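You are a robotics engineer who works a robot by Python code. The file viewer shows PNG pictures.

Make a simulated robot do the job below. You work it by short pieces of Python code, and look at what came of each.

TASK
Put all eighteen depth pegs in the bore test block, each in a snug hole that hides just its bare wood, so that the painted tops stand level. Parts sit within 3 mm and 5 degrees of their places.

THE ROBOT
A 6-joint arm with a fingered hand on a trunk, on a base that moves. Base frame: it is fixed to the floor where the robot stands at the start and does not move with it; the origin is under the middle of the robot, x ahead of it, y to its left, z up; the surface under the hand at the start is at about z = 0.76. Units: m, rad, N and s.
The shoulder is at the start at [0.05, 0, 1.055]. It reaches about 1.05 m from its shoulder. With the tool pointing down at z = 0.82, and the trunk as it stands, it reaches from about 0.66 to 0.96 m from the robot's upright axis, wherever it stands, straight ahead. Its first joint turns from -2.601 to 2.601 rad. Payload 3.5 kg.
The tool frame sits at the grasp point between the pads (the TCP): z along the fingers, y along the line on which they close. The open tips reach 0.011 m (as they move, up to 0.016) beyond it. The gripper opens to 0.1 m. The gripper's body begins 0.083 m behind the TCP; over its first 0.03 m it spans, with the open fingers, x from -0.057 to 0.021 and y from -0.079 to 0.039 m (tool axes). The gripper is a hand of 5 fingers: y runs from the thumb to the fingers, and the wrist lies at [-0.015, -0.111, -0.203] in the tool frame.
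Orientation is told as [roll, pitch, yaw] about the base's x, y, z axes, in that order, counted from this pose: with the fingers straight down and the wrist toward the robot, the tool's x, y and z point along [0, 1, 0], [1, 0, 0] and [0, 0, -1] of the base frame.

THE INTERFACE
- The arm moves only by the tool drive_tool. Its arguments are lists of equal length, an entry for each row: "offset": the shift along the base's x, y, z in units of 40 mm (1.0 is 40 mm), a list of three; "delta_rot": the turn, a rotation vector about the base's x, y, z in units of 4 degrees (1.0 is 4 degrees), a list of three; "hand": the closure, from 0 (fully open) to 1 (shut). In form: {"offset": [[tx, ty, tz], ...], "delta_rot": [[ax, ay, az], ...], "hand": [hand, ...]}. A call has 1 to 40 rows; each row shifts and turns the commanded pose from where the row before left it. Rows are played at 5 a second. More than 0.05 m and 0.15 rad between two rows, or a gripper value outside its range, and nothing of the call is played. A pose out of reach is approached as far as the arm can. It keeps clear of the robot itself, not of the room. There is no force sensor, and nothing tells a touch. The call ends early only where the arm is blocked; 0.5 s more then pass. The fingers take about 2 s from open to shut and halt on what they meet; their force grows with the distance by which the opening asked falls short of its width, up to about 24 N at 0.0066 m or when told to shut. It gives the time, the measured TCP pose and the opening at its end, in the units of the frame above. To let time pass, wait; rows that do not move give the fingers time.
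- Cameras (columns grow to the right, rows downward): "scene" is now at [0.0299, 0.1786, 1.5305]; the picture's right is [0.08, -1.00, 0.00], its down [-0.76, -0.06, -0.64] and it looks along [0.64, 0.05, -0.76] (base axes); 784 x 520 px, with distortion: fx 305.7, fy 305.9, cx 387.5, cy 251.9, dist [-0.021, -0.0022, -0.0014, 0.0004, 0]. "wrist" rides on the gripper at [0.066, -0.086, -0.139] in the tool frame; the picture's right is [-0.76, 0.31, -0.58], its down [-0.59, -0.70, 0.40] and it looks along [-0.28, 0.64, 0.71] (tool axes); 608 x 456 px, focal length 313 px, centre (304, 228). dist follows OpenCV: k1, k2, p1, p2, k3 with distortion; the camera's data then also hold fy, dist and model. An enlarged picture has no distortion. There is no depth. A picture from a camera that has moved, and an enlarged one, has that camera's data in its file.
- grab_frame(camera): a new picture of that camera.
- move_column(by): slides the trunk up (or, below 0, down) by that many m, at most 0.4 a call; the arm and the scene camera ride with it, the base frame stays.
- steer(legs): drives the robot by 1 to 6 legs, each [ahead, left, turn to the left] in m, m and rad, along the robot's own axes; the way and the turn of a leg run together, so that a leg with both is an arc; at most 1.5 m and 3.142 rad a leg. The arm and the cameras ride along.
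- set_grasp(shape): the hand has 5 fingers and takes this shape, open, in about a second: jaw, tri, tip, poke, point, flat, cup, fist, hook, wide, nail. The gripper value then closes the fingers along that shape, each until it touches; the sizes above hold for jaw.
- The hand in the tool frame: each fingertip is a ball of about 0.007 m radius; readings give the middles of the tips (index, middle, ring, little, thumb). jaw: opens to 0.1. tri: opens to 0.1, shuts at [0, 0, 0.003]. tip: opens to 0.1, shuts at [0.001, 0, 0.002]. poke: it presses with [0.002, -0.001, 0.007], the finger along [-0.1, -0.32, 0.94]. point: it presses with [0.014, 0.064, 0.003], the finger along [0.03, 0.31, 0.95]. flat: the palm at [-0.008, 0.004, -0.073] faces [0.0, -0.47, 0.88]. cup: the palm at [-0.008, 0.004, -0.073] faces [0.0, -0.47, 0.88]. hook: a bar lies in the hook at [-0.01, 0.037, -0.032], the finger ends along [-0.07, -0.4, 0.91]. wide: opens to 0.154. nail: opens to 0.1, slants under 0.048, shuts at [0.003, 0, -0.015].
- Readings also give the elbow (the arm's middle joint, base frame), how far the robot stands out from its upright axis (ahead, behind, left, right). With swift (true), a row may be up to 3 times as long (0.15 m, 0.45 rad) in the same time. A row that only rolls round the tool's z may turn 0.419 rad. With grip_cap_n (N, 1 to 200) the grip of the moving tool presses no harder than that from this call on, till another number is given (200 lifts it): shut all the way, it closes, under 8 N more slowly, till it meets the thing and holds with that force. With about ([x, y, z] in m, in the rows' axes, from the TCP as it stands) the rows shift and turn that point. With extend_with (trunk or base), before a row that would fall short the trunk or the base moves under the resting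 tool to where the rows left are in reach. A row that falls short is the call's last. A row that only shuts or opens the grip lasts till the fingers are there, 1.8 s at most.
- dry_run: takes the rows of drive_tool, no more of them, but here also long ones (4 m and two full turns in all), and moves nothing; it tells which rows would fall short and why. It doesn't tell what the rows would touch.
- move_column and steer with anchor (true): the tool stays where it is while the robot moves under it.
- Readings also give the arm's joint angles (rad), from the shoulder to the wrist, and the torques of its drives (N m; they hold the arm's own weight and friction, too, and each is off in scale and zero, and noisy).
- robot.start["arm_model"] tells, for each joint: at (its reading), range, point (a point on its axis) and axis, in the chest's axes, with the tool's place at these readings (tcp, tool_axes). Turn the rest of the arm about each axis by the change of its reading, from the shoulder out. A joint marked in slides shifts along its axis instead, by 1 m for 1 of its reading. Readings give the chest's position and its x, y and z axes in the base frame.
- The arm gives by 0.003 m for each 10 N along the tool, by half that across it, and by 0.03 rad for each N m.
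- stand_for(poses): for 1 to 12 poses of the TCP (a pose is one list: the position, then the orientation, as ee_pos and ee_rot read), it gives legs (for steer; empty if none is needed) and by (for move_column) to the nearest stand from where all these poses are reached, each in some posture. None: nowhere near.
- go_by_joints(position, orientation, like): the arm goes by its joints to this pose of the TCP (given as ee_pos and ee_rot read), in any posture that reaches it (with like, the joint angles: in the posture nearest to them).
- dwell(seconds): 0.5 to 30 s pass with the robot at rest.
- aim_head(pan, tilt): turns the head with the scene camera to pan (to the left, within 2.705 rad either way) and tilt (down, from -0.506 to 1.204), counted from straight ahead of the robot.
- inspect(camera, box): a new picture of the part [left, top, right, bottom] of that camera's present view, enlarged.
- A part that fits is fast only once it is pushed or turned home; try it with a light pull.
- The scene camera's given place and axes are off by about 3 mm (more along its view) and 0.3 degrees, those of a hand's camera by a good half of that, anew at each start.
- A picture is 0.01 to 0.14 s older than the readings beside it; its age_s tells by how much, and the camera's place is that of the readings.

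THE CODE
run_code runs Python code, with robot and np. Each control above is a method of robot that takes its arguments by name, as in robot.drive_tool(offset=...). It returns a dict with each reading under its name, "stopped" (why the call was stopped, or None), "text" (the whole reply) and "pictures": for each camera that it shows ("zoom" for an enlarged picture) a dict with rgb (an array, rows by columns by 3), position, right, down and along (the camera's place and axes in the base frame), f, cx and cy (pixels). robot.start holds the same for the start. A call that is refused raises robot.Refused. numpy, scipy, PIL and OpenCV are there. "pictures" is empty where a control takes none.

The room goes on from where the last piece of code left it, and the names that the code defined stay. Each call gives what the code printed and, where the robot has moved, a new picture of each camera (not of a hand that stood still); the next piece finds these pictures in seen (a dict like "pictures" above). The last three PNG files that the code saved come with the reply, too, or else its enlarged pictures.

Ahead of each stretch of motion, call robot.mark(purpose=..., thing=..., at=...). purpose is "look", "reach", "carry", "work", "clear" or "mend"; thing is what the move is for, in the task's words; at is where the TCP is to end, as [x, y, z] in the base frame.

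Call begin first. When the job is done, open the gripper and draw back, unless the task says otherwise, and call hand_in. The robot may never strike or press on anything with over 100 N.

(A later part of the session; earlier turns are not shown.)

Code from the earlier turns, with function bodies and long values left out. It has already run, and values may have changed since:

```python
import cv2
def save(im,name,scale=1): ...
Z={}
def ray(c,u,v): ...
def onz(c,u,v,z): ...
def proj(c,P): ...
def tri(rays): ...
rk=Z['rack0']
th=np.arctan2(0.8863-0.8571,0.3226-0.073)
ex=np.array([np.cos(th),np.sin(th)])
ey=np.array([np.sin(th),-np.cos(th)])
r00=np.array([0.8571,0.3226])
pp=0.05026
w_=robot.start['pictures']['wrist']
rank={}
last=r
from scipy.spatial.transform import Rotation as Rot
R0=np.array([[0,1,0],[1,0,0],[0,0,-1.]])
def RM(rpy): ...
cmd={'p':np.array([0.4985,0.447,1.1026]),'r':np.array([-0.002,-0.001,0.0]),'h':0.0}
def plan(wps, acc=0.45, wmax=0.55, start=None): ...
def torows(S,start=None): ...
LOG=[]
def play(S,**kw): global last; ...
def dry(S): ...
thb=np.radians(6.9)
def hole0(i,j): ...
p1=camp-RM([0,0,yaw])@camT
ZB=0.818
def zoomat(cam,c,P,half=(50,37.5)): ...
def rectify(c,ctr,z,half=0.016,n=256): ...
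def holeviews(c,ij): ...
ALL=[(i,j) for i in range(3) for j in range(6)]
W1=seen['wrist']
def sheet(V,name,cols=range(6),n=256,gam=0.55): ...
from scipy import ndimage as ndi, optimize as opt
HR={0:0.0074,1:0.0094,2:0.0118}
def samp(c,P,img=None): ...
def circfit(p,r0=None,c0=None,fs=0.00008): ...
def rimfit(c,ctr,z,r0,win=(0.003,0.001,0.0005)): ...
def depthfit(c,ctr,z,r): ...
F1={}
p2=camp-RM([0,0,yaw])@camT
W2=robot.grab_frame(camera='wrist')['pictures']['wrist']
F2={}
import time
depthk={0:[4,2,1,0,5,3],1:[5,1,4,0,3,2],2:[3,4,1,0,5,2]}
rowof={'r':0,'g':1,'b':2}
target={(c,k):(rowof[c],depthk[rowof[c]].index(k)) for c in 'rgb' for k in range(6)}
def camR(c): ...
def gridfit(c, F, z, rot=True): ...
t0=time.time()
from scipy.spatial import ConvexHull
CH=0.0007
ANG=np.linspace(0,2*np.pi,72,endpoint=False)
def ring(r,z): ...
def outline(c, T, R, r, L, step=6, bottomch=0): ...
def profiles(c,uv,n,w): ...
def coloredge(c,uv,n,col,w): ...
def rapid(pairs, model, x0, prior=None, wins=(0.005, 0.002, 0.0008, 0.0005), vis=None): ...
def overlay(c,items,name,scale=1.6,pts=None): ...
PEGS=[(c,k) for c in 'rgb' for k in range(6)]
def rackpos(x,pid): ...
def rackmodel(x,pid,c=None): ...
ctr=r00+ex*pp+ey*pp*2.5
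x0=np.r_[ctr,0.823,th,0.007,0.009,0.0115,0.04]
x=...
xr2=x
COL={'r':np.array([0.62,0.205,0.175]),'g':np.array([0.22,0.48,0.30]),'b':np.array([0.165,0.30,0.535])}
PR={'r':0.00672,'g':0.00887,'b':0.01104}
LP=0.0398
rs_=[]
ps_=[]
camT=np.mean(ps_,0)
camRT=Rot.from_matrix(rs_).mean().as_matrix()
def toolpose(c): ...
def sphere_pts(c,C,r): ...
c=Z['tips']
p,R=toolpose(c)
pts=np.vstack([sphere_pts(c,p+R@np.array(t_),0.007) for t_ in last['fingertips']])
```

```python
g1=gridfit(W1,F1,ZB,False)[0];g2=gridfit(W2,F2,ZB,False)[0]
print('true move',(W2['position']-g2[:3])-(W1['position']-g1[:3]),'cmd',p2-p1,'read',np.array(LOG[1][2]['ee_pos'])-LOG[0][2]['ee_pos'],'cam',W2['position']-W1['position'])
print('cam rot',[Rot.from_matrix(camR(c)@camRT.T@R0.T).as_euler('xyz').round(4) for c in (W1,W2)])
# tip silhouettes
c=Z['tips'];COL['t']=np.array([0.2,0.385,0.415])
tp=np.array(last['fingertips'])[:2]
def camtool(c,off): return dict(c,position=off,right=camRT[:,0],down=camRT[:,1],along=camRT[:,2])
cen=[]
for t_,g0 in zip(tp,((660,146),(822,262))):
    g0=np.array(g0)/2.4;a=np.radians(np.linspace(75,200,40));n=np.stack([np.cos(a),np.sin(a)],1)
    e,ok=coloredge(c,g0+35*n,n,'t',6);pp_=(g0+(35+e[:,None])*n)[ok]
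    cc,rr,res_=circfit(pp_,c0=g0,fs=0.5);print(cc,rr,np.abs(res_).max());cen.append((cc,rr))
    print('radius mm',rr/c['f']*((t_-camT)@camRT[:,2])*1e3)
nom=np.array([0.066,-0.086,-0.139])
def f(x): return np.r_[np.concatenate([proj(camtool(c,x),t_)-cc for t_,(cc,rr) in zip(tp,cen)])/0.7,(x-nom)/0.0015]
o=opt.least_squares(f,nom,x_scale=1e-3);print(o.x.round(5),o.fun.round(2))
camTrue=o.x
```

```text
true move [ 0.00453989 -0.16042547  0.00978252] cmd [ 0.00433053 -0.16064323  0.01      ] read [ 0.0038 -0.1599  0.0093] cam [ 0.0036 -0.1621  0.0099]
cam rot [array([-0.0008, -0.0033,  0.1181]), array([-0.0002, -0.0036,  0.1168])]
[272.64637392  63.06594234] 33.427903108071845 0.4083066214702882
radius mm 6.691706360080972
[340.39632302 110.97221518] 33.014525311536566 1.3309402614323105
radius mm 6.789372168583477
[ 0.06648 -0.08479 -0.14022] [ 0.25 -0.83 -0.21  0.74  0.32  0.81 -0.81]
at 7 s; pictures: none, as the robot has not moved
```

```python
s2=seen['scene']
card,e=tri([ray(w_,256,101),ray(s2,259.5,208.5)]);print('card top right',card,e)
def cmdframe(c,p=None):
    # the picture, placed by the commanded pose
    p=cmd['p'] if p is None else p
    R=Rot.from_matrix(camR(c)@camRT.T).as_matrix()
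    d=dict(c);d['position']=p+R@camTrue;d['Rt']=R;d['tcp']=p.copy();return d
sh=cmdframe(W2)['position']-W2['position'];print('shift',sh)
BLK=np.r_[g2[:3]+sh+[0,0,0.0008],g2[3]];RCK=np.r_[xr2[:3]+sh,xr2[3]];print(BLK,RCK)
def holepos(x,ij):
    i,j=ij;a=x[3]
    return np.array([x[0]+0.05*((i-1)*np.cos(a)+(j-2.5)*np.sin(a)),x[1]+0.05*((i-1)*np.sin(a)-(j-2.5)*np.cos(a)),x[2]])
GD=0.0065  # peg top lies this far above the TCP
HO={'r':0.79,'g':0.745,'b':0.70}
def handballs(h):
    ty=0.0565-0.0485*h
    B=[(0,-ty,0.0026,0.008),(0.003,-ty-0.008,-0.008,0.010),(0.006,-ty-0.016,-0.018,0.012),(0.01,-0.045,-0.05,0.017)]
    for x_ in (0.009,-0.009): B+=[(x_,ty,0.0044,0.007),(x_,ty+0.007,-0.012,0.008),(x_,ty+0.02,-0.035,0.010)]
    B+=[(-0.026,0.025,-0.035,0.01),(-0.025,0.003,-0.03,0.009),(-0.042,0.02,-0.045,0.01),(-0.047,0.03,-0.08,0.01)]
    return np.array(B)
SH=np.array([0.1216,0.0,1.055]);WT=np.array([-0.015,-0.111,-0.203])
def reachL(p,yaw): return np.linalg.norm(p+RM([0,0,yaw])@WT-SH)
def clear(p,yaw,h,others):
    B=handballs(h);C=B[:,:3]@RM([0,0,yaw]).T+p;m=0.05
    for T,r_ in others:
        dr=np.maximum(np.linalg.norm(C[:,:2]-T[:2],axis=1)-r_,0);dz=np.maximum(C[:,2]-T[2],0)
        m=min(m,(np.hypot(dr,dz)-B[:,3]).min())
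    m=min(m,(1.050-(C@n_w)-B[:,3]).min())
    cam=p+RM([0,0,yaw])@camTrue;wr=p+RM([0,0,yaw])@WT
    if p[0]<0.8: m=min(m,0.52-cam[1]-0.035,0.53-wr[1]-0.075)
    return m
n_w=np.array([np.cos(th),np.sin(th),0])
order=[('b',5),('g',5),('r',5),('b',4),('g',4),('r',4),('b',3),('g',3),('r',3),('b',2),('g',2),('r',2),('b',1),('g',1),('r',1),('b',0),('g',0),('r',0)]
yaws=np.radians(np.arange(-60,61,5.));stages=[]
for m_,pid in enumerate(order):
    T=rackpos(RCK,pid);p=T-[0,0,GD];oth=[(rackpos(RCK,q),PR[q[0]]) for q in order[m_+1:]]
    stages.append([(clear(p,y,HO[pid[0]],oth),max(reachL(p,y),reachL(p+[0,0,0.1],y)),reachL(p,y)) for y in yaws])
    p=holepos(BLK,target[pid])+[0,0,LP-GD];oth=[(holepos(BLK,target[q])+[0,0,LP],PR[q[0]]) for q in order[:m_]]
    stages.append([(clear(p,y,HO[pid[0]],oth),reachL(p+[0,0,0.1],y),reachL(p,y)) for y in yaws])
stages=np.array(stages)
cost=np.maximum(0.010-stages[...,0],0)*400+(stages[...,1]>0.803)*100+(stages[...,2]<0.487)*100+0.05*np.abs(yaws-0.0)
acc_=cost[0]+np.abs(yaws-0.12);bk=[]
for k in range(1,36):
    M=acc_[None,:]+np.abs(yaws[:,None]-yaws[None,:])+0.5*(yaws[:,None]-yaws[None,:])**2;bk.append(M.argmin(1));acc_=M.min(1)+cost[k]
idx=[acc_.argmin()]
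for b_ in bk[::-1]: idx.append(b_[idx[-1]])
idx=idx[::-1];YAW={}
for m_,pid in enumerate(order):
    a,b_=idx[2*m_],idx[2*m_+1];YAW[pid]=(yaws[a],yaws[b_])
    print(pid,rank[pid],'->',target[pid],np.degrees(YAW[pid]).round(),stages[2*m_,a].round(3),stages[2*m_+1,b_].round(3))
```

```text
card top right [0.6416901  0.53814084 1.0233253 ] [np.float64(0.0009631042305931782), np.float64(0.0009631042305934274)]
shift [0.00045393 0.00122236 0.00169865]
[0.67843683 0.2856771  0.81792121 0.11831673] [0.92004368 0.20260129 0.82591279 0.11898344]
('b', 5) (1, 2) -> (2, 4) [5. 5.] [0.011 0.722 0.716] [0.05  0.55  0.541]
('g', 5) (1, 5) -> (1, 0) [5. 5.] [0.018 0.713 0.706] [0.016 0.588 0.579]
('r', 5) (2, 3) -> (0, 4) [-15. -35.] [0.013 0.772 0.766] [0.05  0.499 0.489]
('b', 4) (0, 4) -> (2, 1) [-20. -10.] [0.014 0.671 0.665] [0.018 0.619 0.611]
('g', 4) (0, 0) -> (1, 2) [ 0. 10.] [0.011 0.7   0.694] [0.027 0.535 0.526]
('r', 4) (2, 2) -> (0, 0) [20. 45.] [0.013 0.773 0.768] [0.01  0.538 0.529]
('b', 3) (1, 3) -> (2, 0) [50. 50.] [0.012 0.751 0.746] [0.011 0.629 0.621]
('g', 3) (2, 0) -> (1, 4) [-10. -40.] [0.007 0.801 0.796] [0.01  0.552 0.543]
('r', 3) (0, 3) -> (0, 5) [-40. -45.] [0.023 0.702 0.697] [0.01  0.497 0.487]
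('b', 2) (1, 0) -> (2, 5) [-40. -35.] [0.015 0.794 0.79 ] [0.012 0.574 0.566]
('g', 2) (0, 1) -> (1, 5) [-35. -40.] [0.015 0.721 0.717] [0.01  0.535 0.526]
('r', 2) (2, 4) -> (0, 1) [-30. -25.] [0.015 0.778 0.774] [0.021 0.56  0.551]
('b', 1) (2, 1) -> (2, 2) [-25. -25.] [0.012 0.801 0.798] [0.013 0.615 0.607]
('g', 1) (0, 5) -> (1, 1) [-30. -40.] [0.046 0.674 0.67 ] [0.01  0.626 0.618]
('r', 1) (1, 1) -> (0, 2) [-35. -35.] [0.04  0.768 0.765] [0.011 0.548 0.539]
('b', 0) (2, 5) -> (2, 3) [-35. -35.] [0.014 0.778 0.776] [0.01  0.609 0.601]
('g', 0) (1, 4) -> (1, 3) [-35. -40.] [0.05  0.733 0.731] [0.01  0.574 0.565]
('r', 0) (0, 2) -> (0, 3) [-40. -40.] [0.05  0.713 0.71 ] [0.012 0.531 0.521]
at 7 s; pictures: none, as the robot has not moved
```

```python
RB=np.array([0.0005,0.0035,0.0025])   # the arm lags its commanded orientation by this
GY={'r':np.array([0,0.0013]),'g':np.array([0,0.0011]),'b':np.array([0,0.0009])}
def rpy(y): return np.array([0,0,y])+RB
def grasp_p(T,pid,y): return T-RM([0,0,y])@np.r_[GY[pid[0]],-GD]
UP=np.array([0,0,1.])
def zooms(boxes): return [cmdframe(robot.inspect(camera='wrist',box=list(b_))['pictures']['zoom']) for b_ in boxes]
inrack=list(PEGS);placed=[]
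def rackm(x,pid,c=None): return rackpos(x,pid),np.eye(3),PR[pid[0]],LP,pid[0]
def see_rack(pid,boxes=((215,240,335,330),(130,130,370,310)),skip=()):
    pics=zooms(boxes)
    x,e,obs=rapid([(c,p) for c in pics for p in inrack if p not in skip],rackm,RCK,prior=lambda x:(x-RCK)/np.array([3e-3,3e-3,3e-3,2e-3])*0.3,wins=(0.003,0.0015,0.0007,0.0005))
    print('rack shift mm',((rackpos(x,pid)-rackpos(RCK,pid))*1e3).round(2),'yaw',round(x[3],4),'n',len(e),'med',np.median(np.abs(e)).round(3),'tool rpy',Rot.from_matrix(pics[0]['Rt']@R0.T).as_euler('xyz').round(4))
    return x,pics
pid=order[0];y=YAW[pid][0];pg=grasp_p(rackpos(RCK,pid),pid,y)
S=plan([(pg+[-0.015,-0.005,0.065],rpy(y),HO['b'],0.2,0.05),(pg+0.026*UP,rpy(y),HO['b'],0.12,0)])
print(dry(S))
robot.mark(purpose='reach',thing='blue depth peg, longest',at=pg.tolist())
r=play(S)
xk,pics=see_rack(pid)
print(r['fingertips'])
overlay(pics[0],[rackm(xk,p)[:4] for p in inrack],'o1.png');overlay(pics[1],[rackm(xk,p)[:4] for p in inrack],'o2.png');
```

```text
every row is in reach
fingertips at the last pose, as now bent (base frame): [[0.943, 0.238, 0.871], [0.944, 0.22, 0.871], [0.903, 0.202, 0.916], [0.905, 0.192, 0.924], [0.892, 0.224, 0.872]]
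t 9.3 rows 9 stopped None pos [0.9175, 0.2279, 0.8762] err mm [1.3 0.6 0.8] rot err [-0.002 -0.002  0.001] open 0.0309
rack shift mm [-0.14 -0.61 -0.07] yaw 0.1191 n 346 med 0.06 tool rpy [0.0011 0.0005 0.0882]
[[0.0089, 0.022, 0.0041], [-0.009, 0.0216, 0.0045], [-0.0238, -0.0165, -0.0415], [-0.0329, -0.0164, -0.0479], [0.0001, -0.0227, 0.0028]]
at 9 s; pictures: scene, wrist, o1.png, o2.png
```

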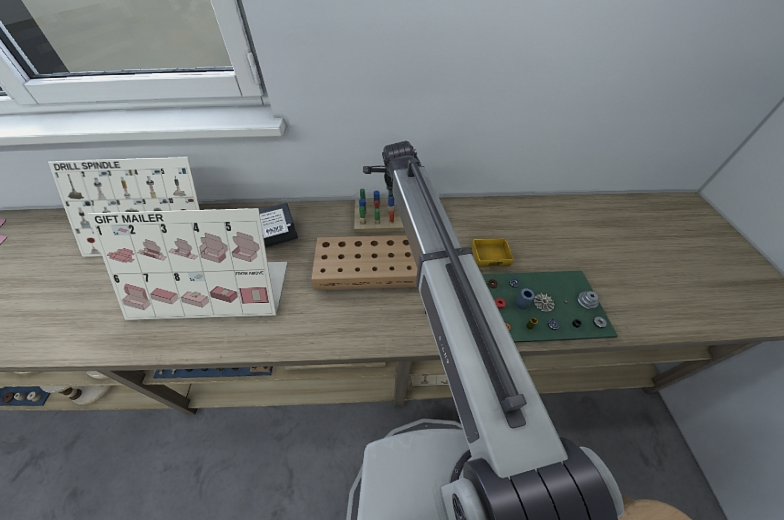

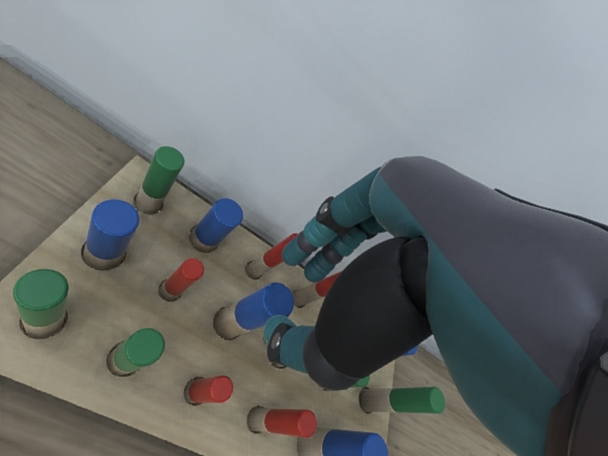

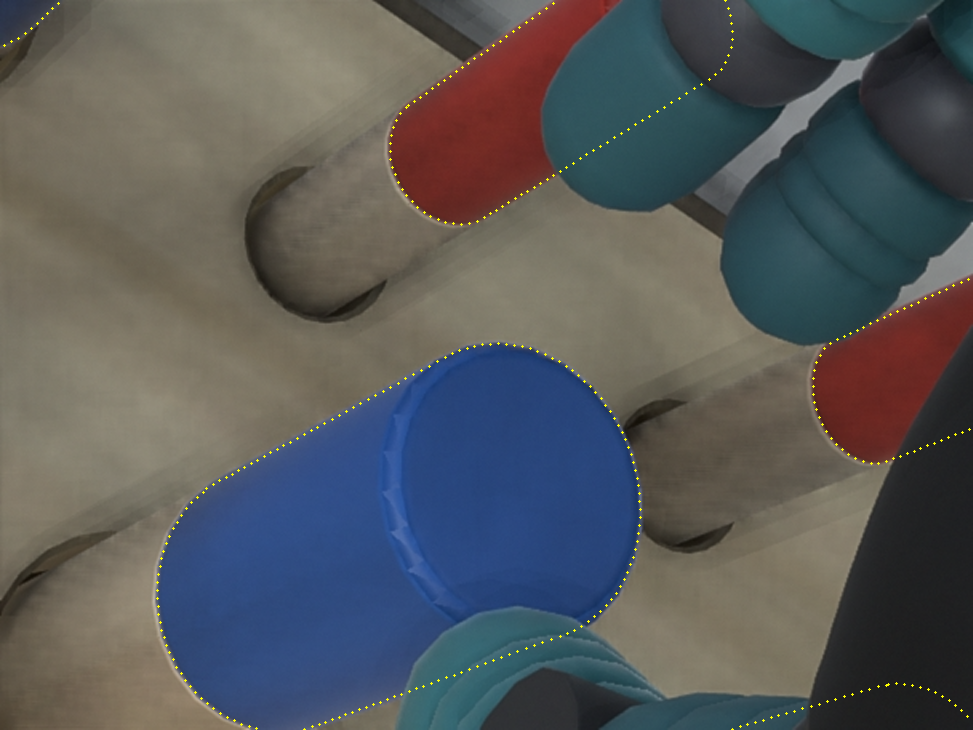

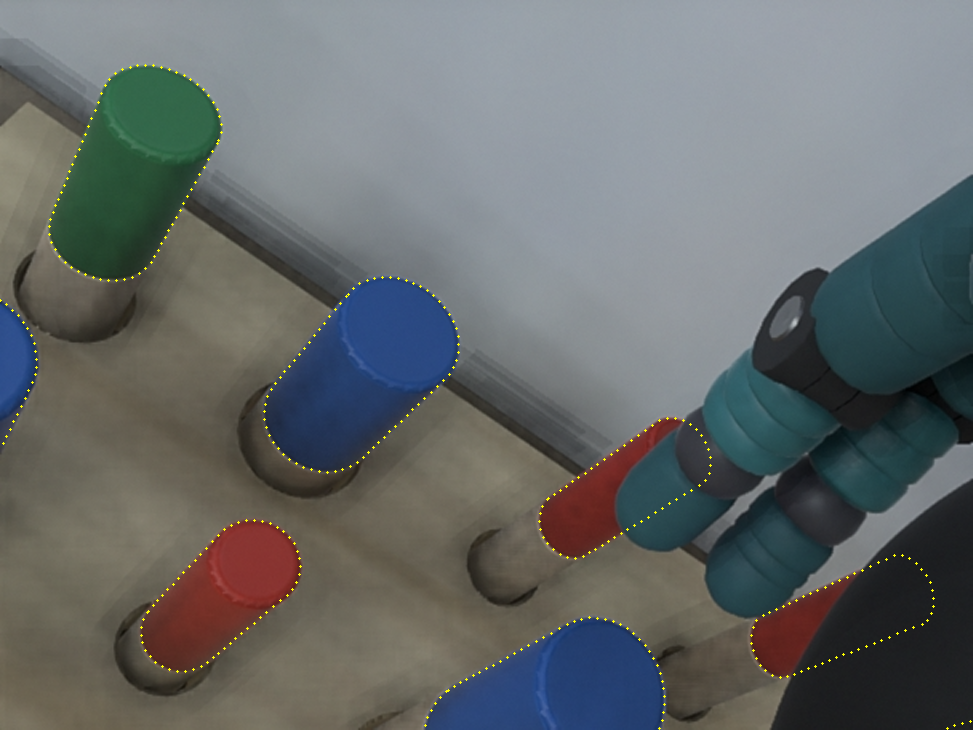

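```python
RCK=xk.copy()
T0=rackpos(xk,pid);pg=grasp_p(T0,pid,y)
S=plan([(pg,rpy(y),HO['b'],0.08,0)])
S=np.vstack([S,S[-1],S[-1]]);S[-1,6]=1.0
robot.mark(purpose='reach',thing='blue depth peg, longest',at=pg.tolist())
r=play(S,grip_cap_n=6)
print(r['fingertips'])
xk2,pics=see_rack(pid,boxes=((225,250,335,335),(120,140,360,320)),skip=(pid,))
def tiltR(a,b): return Rot.from_rotvec([a,b,0]).as_matrix()
def fitpeg(pics,pid,T0,prior_z=0.0003):
    m=lambda x,p,c=None:(x[:3],tiltR(x[3],x[4]),PR[pid[0]],LP,pid[0])
    x0=np.r_[T0,0,0]
    x,e,obs=rapid([(c,pid) for c in pics],m,x0,prior=lambda x:(x-x0)/np.array([3e-3,3e-3,prior_z,0.05,0.05])*0.3,wins=(0.003,0.0015,0.0007,0.0005))
    return x,e,obs
xp,e,obs=fitpeg(pics[:1],pid,rackpos(xk2,pid))
Rt=pics[0]['Rt']
print('moved mm',((xp[:3]-rackpos(xk2,pid))*1e3).round(2),'tilt deg',np.degrees(xp[3:]).round(2),'in tool',(Rt.T@(xp[:3]-cmd['p'])*1e3).round(2),len(e),np.median(np.abs(e)))
overlay(pics[0],[(xp[:3],tiltR(*xp[3:]),PR['b'],LP)],'o1.png',2,obs[0][4]);
```

```text
t 11.3 rows 5 stopped None pos [0.917, 0.2265, 0.8501] err mm [ 1.  -0.2  0.8] rot err [-0.002 -0.004 -0.001] open 0.0164
[[0.0089, 0.0152, 0.0038], [-0.0092, 0.0139, 0.0039], [-0.0238, -0.0165, -0.0415], [-0.0336, -0.0164, -0.0493], [-0.0001, -0.0176, 0.0028]]
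rack shift mm [ 0.22  0.46 -0.27] yaw 0.1203 n 164 med 0.05 tool rpy [-0.0004  0.0003  0.0885]
moved mm [-2.77  1.14  1.82] tilt deg [-0.87 -1.63] in tool [ 1.82 -1.5  -8.05] 100 0.038699079426976424
at 11 s; pictures: scene, wrist, o1.png
```

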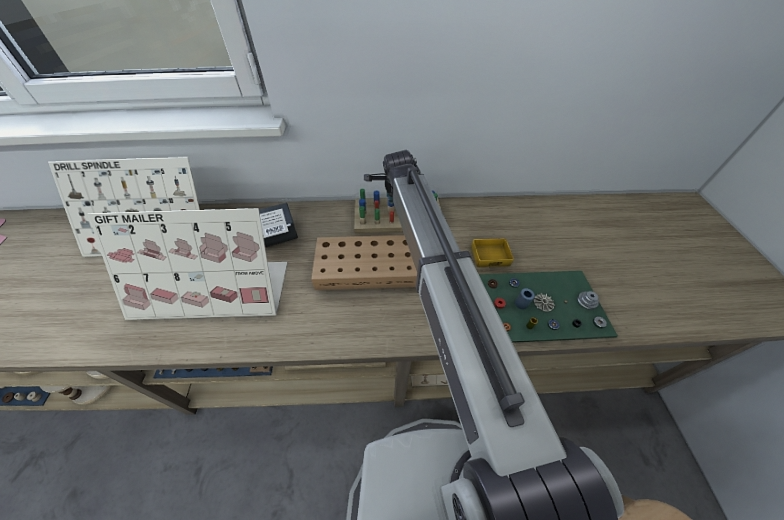

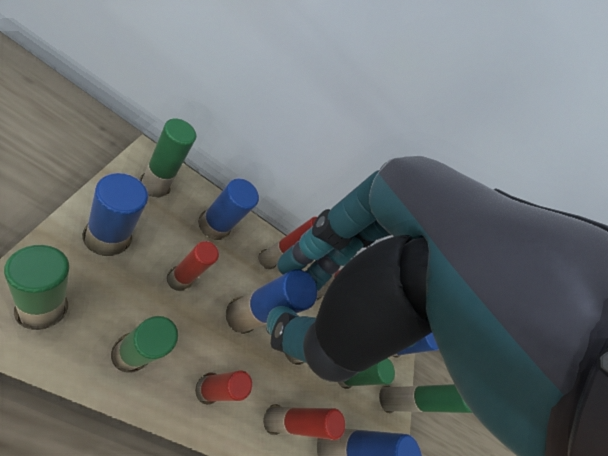

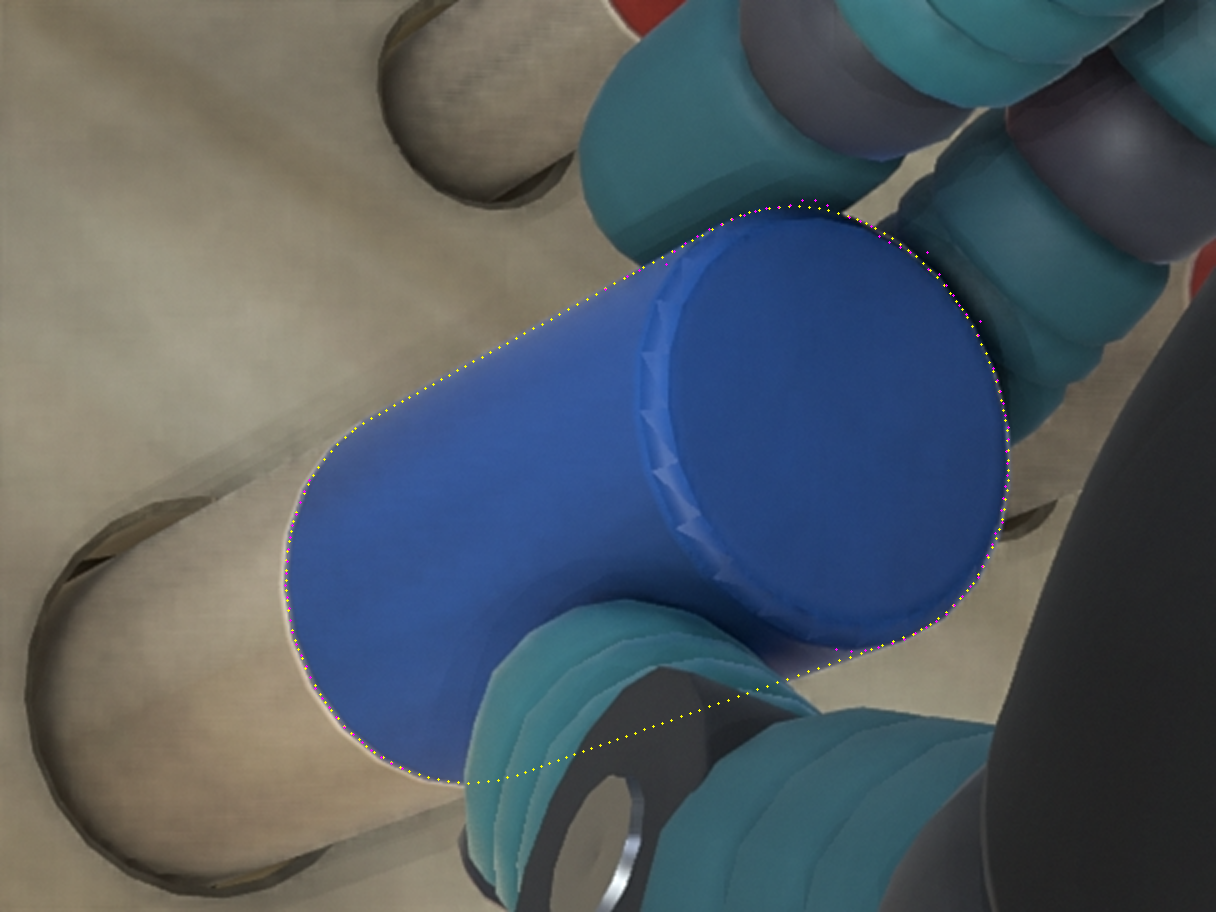

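```python
Wn=cmdframe(robot.grab_frame(camera='wrist')['pictures']['wrist'])
near=[('b',1),('b',2),('g',3),('g',2),('g',4),('r',1),('r',0),('r',3)]
prs=[(cmdframe(zoomat('wrist',Wn,rackpos(xk2,p)-[0,0,0.015],half=(54,41))),p) for p in near]
for CH in (0.0007,0.001):
    x,e,obs=rapid(prs,rackmodel,np.r_[xk2,PR['r'],PR['g'],PR['b'],LP],wins=(0.001,0.0005,0.0004))
    print(CH,x.round(5),len(e),np.median(np.abs(e)).round(4))
CH=0.0007
print(xk2)
overlay(prs[0][0],[rackmodel(x,prs[0][1])[:4]],'o1.png',2,obs[0][4]);
```

```text
0.0007 [0.92027 0.20243 0.82524 0.12116 0.00687 0.00893 0.01119 0.03938] 626 0.0381
0.001 [0.92027 0.20243 0.82554 0.12115 0.00687 0.00893 0.0112  0.03967] 625 0.038
[0.92015952 0.2024538  0.82557306 0.1203179 ]
at 11 s; pictures: o1.png
```

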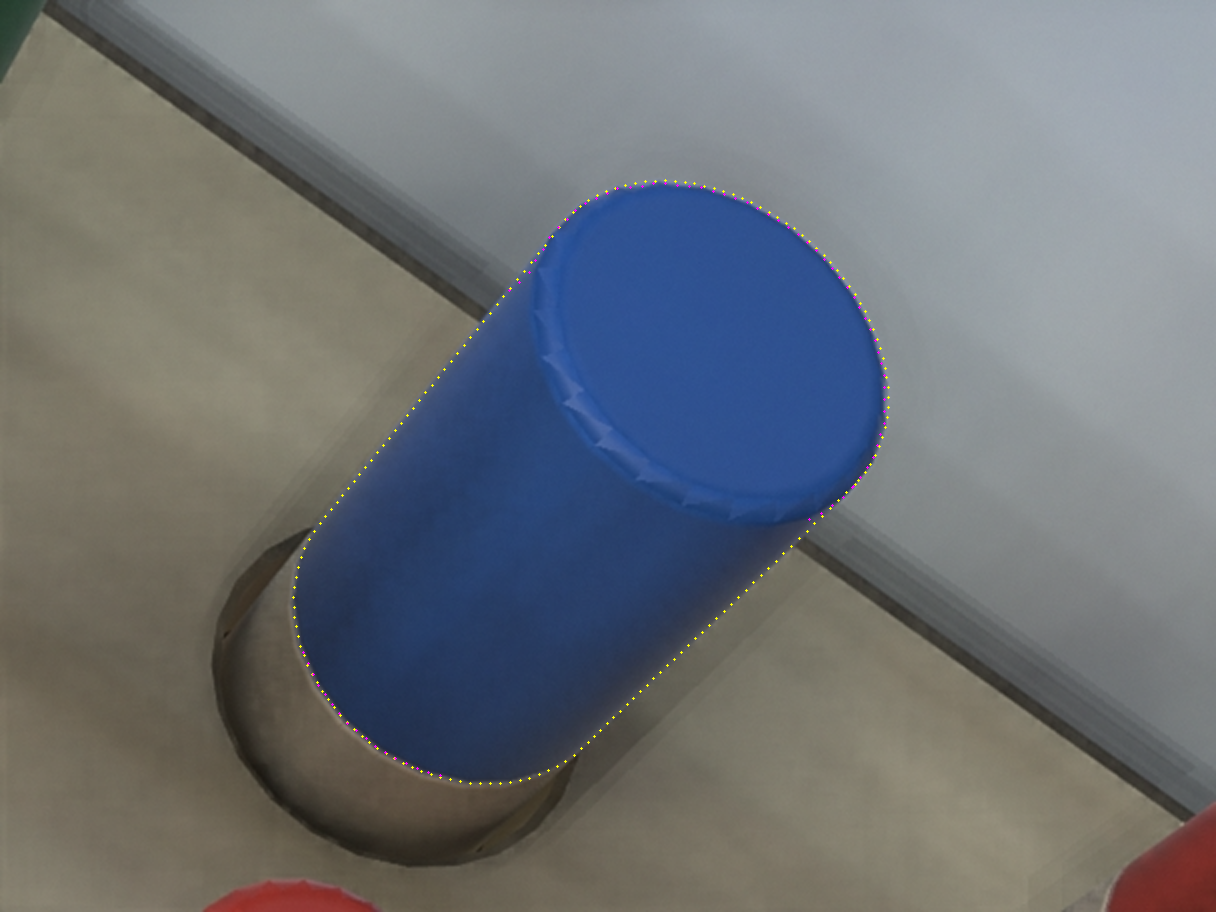

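```python
CH=0.0011;LP=0.0398;PR={'r':0.00688,'g':0.00895,'b':0.0112}
def coloredge(c,uv,n,col,w):
    s=np.arange(-w-11,w+8.01,0.5);q=uv[:,None,:]+s[None,:,None]*n[:,None,:]
    H,W=c['rgb'].shape[:2];ok=((q[...,0]>1)&(q[...,0]<W-1)&(q[...,1]>1)&(q[...,1]<H-1)).all(1)
    if 'sm' not in c: c['sm']=cv2.GaussianBlur(c['rgb'].astype(np.float32),(0,0),0.8)
    pr=cv2.remap(c['sm'],(q[...,0]-0.5).astype(np.float32),(q[...,1]-0.5).astype(np.float32),cv2.INTER_LINEAR)
    ch=pr/(pr.sum(2,keepdims=True)+1e-3);Lk=np.exp(-((ch-COL[col])**2).sum(2)/(2*0.08**2))
    ker=np.r_[np.ones(12)/12,np.zeros(9),-np.ones(8)/8,np.zeros(4)]
    sc_=ndi.correlate1d(Lk,ker,axis=1,mode='nearest')
    g=np.linalg.norm(ndi.gaussian_filter1d(pr,1.5,axis=1,order=1),axis=2)
    tot=np.where((np.abs(s)<=w)[None]&(sc_>0.3),g*np.sqrt(np.maximum(sc_,0)),-1)
    k=tot.argmax(1);ok&=tot.max(1)>0.8
    wt=g**4*(np.abs(np.arange(len(s))[None]-k[:,None])<=4)
    return (wt*s).sum(1)/(wt.sum(1)+1e-9),ok
x,e,obs=rapid(prs,rackmodel,np.r_[xk2,PR['r'],PR['g'],PR['b'],LP],wins=(0.001,0.0005,0.0004))
print(x.round(5),len(e),np.median(np.abs(e)).round(4))
PR={'r':x[4],'g':x[5],'b':x[6]};LP=x[7];xk3=x[:4]
for pz in (0.003,0.0003,0.00003):
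    xp,e,obs=fitpeg(pics[:1],pid,rackpos(xk3,pid),pz)
    print('moved mm',((xp[:3]-rackpos(xk3,pid))*1e3).round(2),'tilt deg',np.degrees(xp[3:]).round(2),'in tool',(Rt.T@(xp[:3]-cmd['p'])*1e3).round(2),len(e),np.median(np.abs(e)),'bottom moved',((xp[:3]-tiltR(*xp[3:])[:,2]*0.088-rackpos(xk3,pid)+0.088*UP)*1e3).round(2))
```

```text
[0.92028 0.20244 0.82561 0.12119 0.00691 0.00894 0.01122 0.0397 ] 887 0.0314
moved mm [-1.53  0.3   0.39] tilt deg [-0.28 -0.67] in tool [ 0.85 -0.25 -6.66] 141 0.03941372953805844 bottom moved [-0.51 -0.13  0.4 ]
moved mm [-1.27  0.14  0.08] tilt deg [-0.15 -0.47] in tool [ 0.67  0.01 -6.35] 141 0.0430687841982716 bottom moved [-0.55 -0.09  0.09]
moved mm [-1.19  0.1   0.  ] tilt deg [-0.12 -0.41] in tool [ 0.62  0.07 -6.27] 141 0.04422434494586139 bottom moved [-0.56 -0.08  0.  ]
at 11 s; pictures: none, as the robot has not moved
```

```python
GY['b']=np.array([0.0004,0.0])
def plen(pid): return LP+0.018+0.006*pid[1]
def set_inhand(xp,pic):
    Rt=pic['Rt'];return dict(T=Rt.T@(xp[:3]-pic['tcp']),a=Rt.T@tiltR(*xp[3:5])[:,2])
def place_pose(ih,pid,H,y,h):
    R=RM([0,0,y]);a=R@ih['a'];v=np.cross(a,UP);R=Rot.from_rotvec(v).as_matrix()@R
    p=H+(h+plen(pid))*UP-R@ih['T']
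    return p,Rot.from_matrix(R@R0.T).as_euler('xyz')+RB
def obstacles(skip=None):
    return [(rackpos(RCK,q),PR[q[0]]) for q in inrack if q!=skip]+[(holepos(BLK,target[q])+LP*UP,PR[q[0]]) for q in placed if q!=skip]
def segdist(P,A,B):
    d=B-A;t_=np.clip((P-A)@d/(d@d),0,1);return np.linalg.norm(P-A-t_*d)
def dense(S):
    Q=np.vstack([np.r_[cmd['p'],cmd['r'],cmd['h']],S]);t_=np.linspace(0,len(S),len(S)*6+1)
    return np.stack([np.interp(t_,np.arange(len(Q)),Q[:,k]) for k in range(7)],1)
def check(S,pid,ih=None):
    ob=obstacles(pid);mh=mp=1;Ls=[]
    for q in dense(S):
        mh=min(mh,clear(q[:3],q[5],min(q[6],0.85),ob));Ls.append(reachL(q[:3],q[5]))
        if ih is not None:
            R=RM(q[3:6]-RB);Bt=q[:3]+R@(ih['T']-ih['a']*plen(pid))
            for T,r_ in ob:
                mp=min(mp,np.hypot(max(np.linalg.norm(Bt[:2]-T[:2])-r_-PR[pid[0]],0),max(Bt[2]-T[2],0)))
    print('clear hand %.1f peg %.1f mm, reach %.3f..%.3f'%(mh*1e3,mp*1e3,min(Ls),max(Ls)))
    return min(mh,mp),min(Ls),max(Ls)
HOV=0.006
def carry_plan(pid,ih):
    H=holepos(BLK,target[pid]);y=YAW[pid][1]
    ph,rh=place_pose(ih,pid,H,y,HOV)
    T=rackpos(RCK,pid)
    zc=max([BLK[2]+0.025]+[t_[2]+0.014 for t_,r_ in obstacles(pid) if segdist(t_[:2],T[:2],H[:2])<r_+PR[pid[0]]+0.015])
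    z=ph[2]-HOV-H[2]+zc
    p0=cmd['p'];r0=cmd['r']
    return plan([(p0+0.018*UP,r0,1,0.07,0),(np.r_[p0[:2],z],r0,1,0.2,0.03),(np.r_[ph[:2],z],rh,1,0.22,0.03),(ph,rh,1,0.12,0)]),ph
xp,e,obs=fitpeg(pics[:1],pid,rackpos(xk3,pid),0.0003)
ih=set_inhand(xp,pics[0])
S,ph=carry_plan(pid,ih);print(S.round(3));check(S,pid,ih);print(dry(S))
```

```text
[[0.916 0.227 0.858 0.    0.004 0.09  1.   ]
 [0.916 0.227 0.872 0.    0.004 0.09  1.   ]
 [0.916 0.227 0.9   0.001 0.004 0.09  1.   ]
 [0.888 0.225 0.924 0.001 0.005 0.09  1.   ]
 [0.844 0.223 0.924 0.002 0.007 0.09  1.   ]
 [0.801 0.22  0.924 0.002 0.009 0.09  1.   ]
 [0.76  0.218 0.924 0.003 0.011 0.09  1.   ]
 [0.738 0.217 0.914 0.003 0.012 0.09  1.   ]
 [0.737 0.216 0.905 0.003 0.012 0.09  1.   ]]
clear hand 17.4 peg 15.3 mm, reach 0.544..0.716
every row is in reach
fingertips at the last pose, as now bent (base frame): [[0.753, 0.226, 0.901], [0.753, 0.208, 0.901], [0.724, 0.19, 0.946], [0.726, 0.181, 0.954], [0.721, 0.214, 0.902]]
at 11 s; pictures: scene, wrist
```

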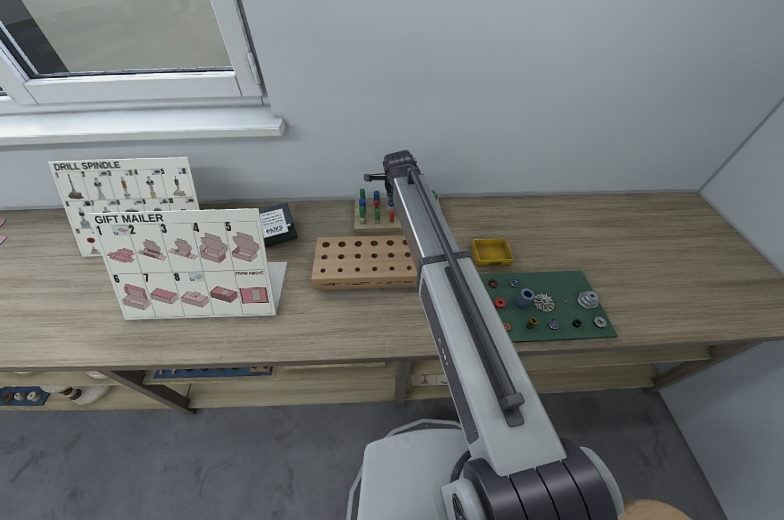

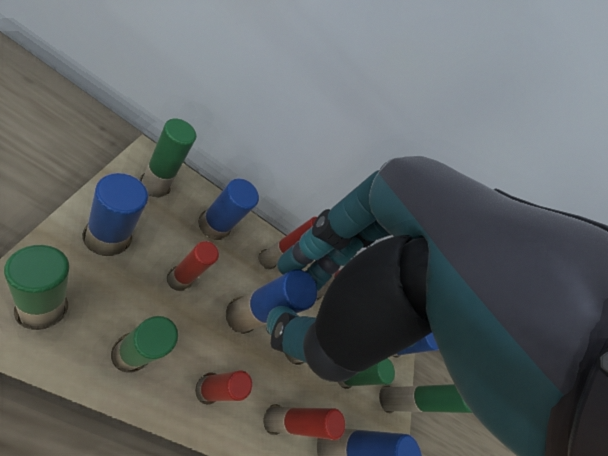

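```python
def plan(wps,acc=0.35,wmax=0.55,start=None,vb=0.11):
    s=start or cmd
    Q=[np.r_[s['p'],s['r'],s['h']]]+[np.r_[w[0],w[1],w[2]] for w in wps]
    V=[w[3] for w in wps];Bl=[0]+[w[4] for w in wps];Bl[-1]=0
    L=[max(np.linalg.norm(Q[i+1][:3]-Q[i][:3]),1e-4) for i in range(len(wps))]
    pts=[Q[0]];vl=[V[0]];cur=Q[0]
    for i in range(len(wps)):
        a,b_=Q[i],Q[i+1]
        if i<len(wps)-1 and Bl[i+1]>0:
            d1=min(Bl[i+1],L[i]*(0.5 if Bl[i]>0 else 0.9));d2=min(Bl[i+1],L[i+1]*(0.5 if Bl[i+2]>0 else 0.9))
            e=b_+(a-b_)*d1/L[i]; g=b_+(Q[i+2]-b_)*d2/L[i+1]
        else: e=b_;g=None
        for t_ in np.linspace(0,1,60)[1:]: pts.append(cur+(e-cur)*t_);vl.append(V[i])
        cur=e
        if g is not None:
            for t_ in np.linspace(0,1,60)[1:]:
                pts.append((1-t_)**2*e+2*t_*(1-t_)*b_+t_**2*g);vl.append(min(vb,V[i]*(1-t_)+V[i+1]*t_))
            cur=g
    pts=np.array(pts);vl=np.array(vl)
    dp=np.linalg.norm(np.diff(pts[:,:3],axis=0),axis=1);dr=np.linalg.norm(np.diff(pts[:,3:6],axis=0),axis=1)
    ds=np.maximum(np.maximum(dp,dr*0.08),1e-9)
    vlim=np.minimum(vl[1:]*ds/np.maximum(dp,1e-12),wmax*ds/np.maximum(dr,1e-12));vlim=np.minimum(vlim,0.22)
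    v=np.r_[0,vlim];v[-1]=0
    for i in range(1,len(v)): v[i]=min(v[i],np.sqrt(v[i-1]**2+2*acc*ds[i-1]))
    for i in range(len(v)-2,-1,-1): v[i]=min(v[i],np.sqrt(v[i+1]**2+2*acc*ds[i]))
    T=np.r_[0,np.cumsum(2*ds/np.maximum(v[1:]+v[:-1],1e-6))]
    N=max(1,int(np.ceil(T[-1]/0.2)));ts=np.arange(1,N+1)*T[-1]/N
    return np.stack([np.interp(ts,T,pts[:,k]) for k in range(7)],1)
def dense(S,tau=0.15):
    Q=np.vstack([np.r_[cmd['p'],cmd['r'],cmd['h']],S,S[-1],S[-1]]);t_=np.linspace(0,len(Q)-1,(len(Q)-1)*6+1)
    D=np.stack([np.interp(t_,np.arange(len(Q)),Q[:,k]) for k in range(7)],1);Fq=D.copy();a=1-np.exp(-0.2/6/tau)
    for i in range(1,len(D)): Fq[i]=Fq[i-1]+a*(D[i]-Fq[i-1])
    return np.vstack([D,Fq])
def carry_plan(pid,ih):
    H=holepos(BLK,target[pid]);y=YAW[pid][1]
    ph,rh=place_pose(ih,pid,H,y,HOV)
    T=rackpos(RCK,pid)
    zc=max([BLK[2]+0.028]+[t_[2]+0.018 for t_,r_ in obstacles(pid) if segdist(t_[:2],T[:2],H[:2])<r_+PR[pid[0]]+0.015])
    z=ph[2]-HOV-H[2]+zc
    p0=cmd['p'];r0=cmd['r']
    return plan([(p0+0.018*UP,r0,1,0.06,0),(np.r_[p0[:2],z],r0,1,0.16,0.03),(np.r_[ph[:2],z],rh,1,0.2,0.03),(ph,rh,1,0.1,0)]),ph
S,ph=carry_plan(pid,ih);m=check(S,pid,ih)
assert m[0]>0.008
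robot.mark(purpose='carry',thing='blue depth peg, longest',at=(ph-(HOV+0.048)*UP).tolist())
r=play(S);inrack.remove(pid)
print(r['fingertips'])
pics=zooms(((205,255,325,345),))
c=pics[0];Rt=c['Rt'];Tp=cmd['p']+Rt@ih['T']
xp,e,obs=fitpeg(pics,pid,Tp,0.0003);ih2=set_inhand(xp,c)
print(ih,ih2,len(e),np.median(np.abs(e)))
H=holepos(BLK,target[pid])
overlay(c,[(xp[:3],tiltR(*xp[3:]),PR['b'],plen(pid))],'o1.png',2.2,proj(c,ring(0.0117,-0.0008)+H));
```

```text
clear hand 17.4 peg 17.1 mm, reach 0.544..0.715
t 14.1 rows 12 stopped None pos [0.7379, 0.2158, 0.9045] err mm [ 1.  -0.7 -0.8] rot err [ 0.005  0.    -0.002] open 0.0165
[[0.0089, 0.0152, 0.0038], [-0.0092, 0.0139, 0.0039], [-0.0228, -0.0189, -0.056], [-0.0322, -0.0166, -0.0628], [-0.0004, -0.0161, 0.0027]]
{'T': array([ 0.0006662 ,  0.00000672, -0.00635077]), 'a': array([ 0.00293201, -0.00819633, -0.99996211])} {'T': array([ 0.00077237,  0.00057333, -0.00643043]), 'a': array([-0.0244999 ,  0.00015681, -0.99969982])} 136 0.0336449677350369
at 14 s; pictures: scene, wrist, o1.png
```

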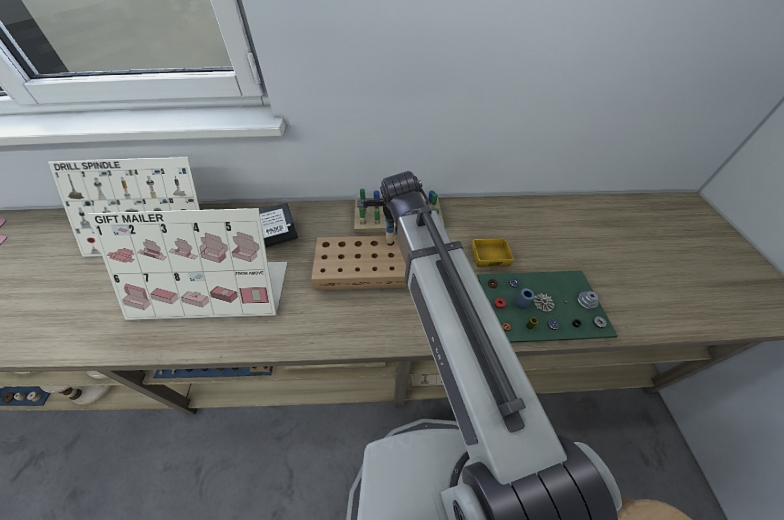

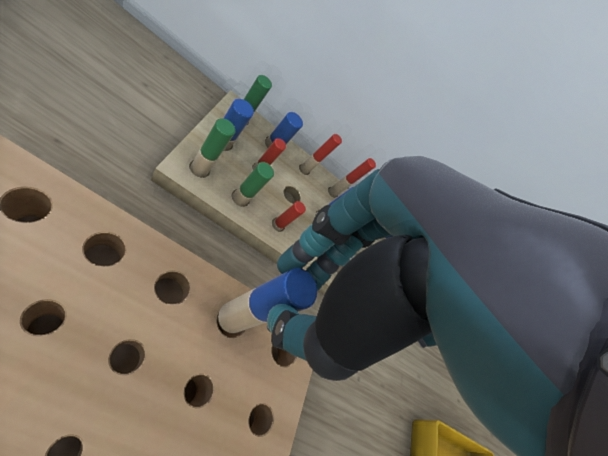

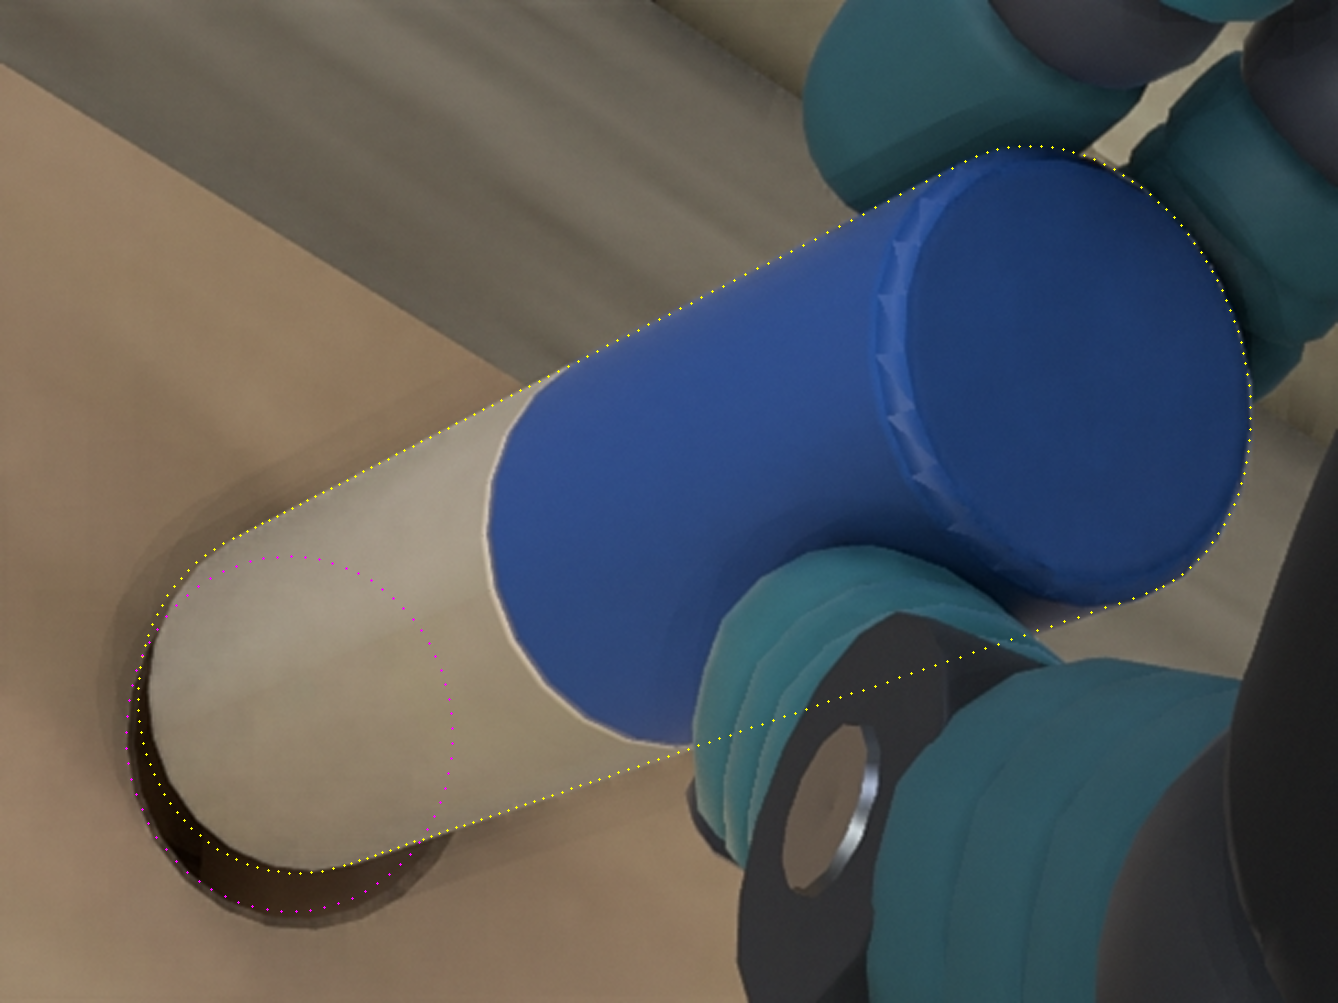

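```python
HR={0:0.0074,1:0.0094,2:0.01168}
def gradedge(c,uv,n,w):
    s=np.arange(-w-4,w+4.01,0.5);q=uv[:,None,:]+s[None,:,None]*n[:,None,:]
    H,W=c['rgb'].shape[:2];ok=((q[...,0]>1)&(q[...,0]<W-1)&(q[...,1]>1)&(q[...,1]<H-1)).all(1)
    if 'sm' not in c: c['sm']=cv2.GaussianBlur(c['rgb'].astype(np.float32),(0,0),0.8)
    pr=cv2.remap(c['sm'],(q[...,0]-0.5).astype(np.float32),(q[...,1]-0.5).astype(np.float32),cv2.INTER_LINEAR)
    g=np.linalg.norm(ndi.gaussian_filter1d(pr,1.5,axis=1,order=1),axis=2)
    tot=np.where((np.abs(s)<=w)[None],g,-1);k=tot.argmax(1);ok&=tot.max(1)>1.5
    ins=pr[np.arange(len(k)),np.maximum(k-6,0)];ch=ins/(ins.sum(1,keepdims=True)+1e-3)
    ok&=(ch[:,0]>0.335)&(ch[:,0]<0.45)&(ins.mean(1)>70)
    wt=g**4*(np.abs(np.arange(len(s))[None]-k[:,None])<=4)
    return (wt*s).sum(1)/(wt.sum(1)+1e-9),ok
BCH=0.0011
def fitfull(pics,pid,x0,z0,pz=0.0003,wins=(0.001,0.0006,0.0004),free_len=False):
    r_=PR[pid[0]];L=plen(pid);x=np.r_[x0[:5],0.0]
    for wm in wins:
        obs=[]
        for c in pics:
            T=x[:3];R=tiltR(*x[3:5]);dist=(T-c['position'])@c['along'];w=max(2.5,wm*c['f']/dist)
            Pm,n=outline(c,T,R,r_,LP);uv=proj(c,Pm@R.T+T);e,ok=coloredge(c,uv,n,pid[0],w)
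            obs.append((c,Pm[ok],n[ok],uv[ok]+e[ok,None]*n[ok],dist/c['f']*1e3,0))
            Pm,n=outline(c,T,R,r_,L,bottomch=BCH);kk=Pm[:,2]<-LP-0.003;Pm=Pm[kk];n=n[kk]
            uv=proj(c,(Pm-[0,0,x[5]])@R.T+T);e,ok=gradedge(c,uv,n,w)
            obs.append((c,Pm[ok],n[ok],uv[ok]+e[ok,None]*n[ok],dist/c['f']*1e3,1))
        def f(x):
            R=tiltR(*x[3:5])
            return np.concatenate([((proj(c,(Pm-[0,0,x[5]*fl])@R.T+x[:3])-m)*n).sum(1)*s for c,Pm,n,m,s,fl in obs]+[[(x[2]-z0)/pz*0.3,x[5]/(0.003 if free_len else 1e-5)*0.3]])
        o=opt.least_squares(f,x,x_scale=1e-3,loss='cauchy',f_scale=max(wm*1e3/5,0.1));x=o.x
    return x,o.fun,obs
def see_block(pid,boxes=((10,160,270,355),(100,305,300,455))):
    pics=zooms(boxes);M=[]
    for c in pics:
        for ij in ALL:
            if ij==target[pid] or ij in [target[q] for q in placed]: continue
            Hh=holepos(BLK,ij)-0.0008*UP;u,v=proj(c,Hh)
            if not(10<u<598 and 10<v<446): continue
            o=rimfit(c,Hh[:2],Hh[2],HR[ij[0]],win=(0.002,0.0008,0.0005))
            if o is not None and o[2]>0.6 and abs(o[1]-HR[ij[0]])<0.0003: M.append((ij,np.r_[o[0],Hh[2]]-c['position'],c['position'],o[1]))
    def f(x):
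        out=[]
        for ij,D,cp,rr in M:
            Q=holepos(x,ij)-0.0008*UP-cp;out+=list((Q[:2]/Q[2]-D[:2]/D[2])*D[2]*1e3/0.05)
        return np.r_[out,(x-BLK)/np.array([1e-3,1e-3,4e-4,1.5e-3])]
    o=opt.least_squares(f,BLK,x_scale=1e-3,loss='soft_l1')
    print('block from',len(M),'holes: shift mm',((holepos(o.x,target[pid])-holepos(BLK,target[pid]))*1e3).round(2),'yaw',o.x[3].round(4),'res',np.abs(o.fun[:-4]).max().round(2) if M else None)
    return o.x,len(M)
xb,nb=see_block(pid);H=holepos(xb,target[pid])
for fl in (True,False):
    xf,e,obs=fitfull(pics,pid,xp,Tp[2],free_len=fl)
    Bt=xf[:3]-tiltR(*xf[3:5])[:,2]*plen(pid)
    print('top',((xf[:3]-H)*1e3).round(2),'foot',((Bt-H)*1e3).round(2),'tilt',np.degrees(xf[3:5]).round(2),'dlen',xf[5]*1e3,len(e),np.median(np.abs(e)))
overlay(c,[],'o1.png',2.2,np.vstack([proj(c,ring(0.0117,-0.0008)+H)]+[o[3] for o in obs]));
sz=zoomat('scene',seen['scene'],H+0.03*UP,half=(45,30));save(sz['rgb'],'o2.png',1.5)
```

```text
block from 7 holes: shift mm [ 0.02 -0.78  0.01] yaw 0.1203 res 0.89
top [ 0.3   1.08 94.13] foot [-0.71  3.37  6.47] tilt [1.5  0.66] dlen -0.560944312645855 231 0.03663617084974982
top [ 0.03  1.24 94.41] foot [-0.58  3.29  6.73] tilt [1.33 0.4 ] dlen -3.4904797088424294e-05 230 0.03576547309112543
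at 14 s; pictures: o1.png, o2.png
```

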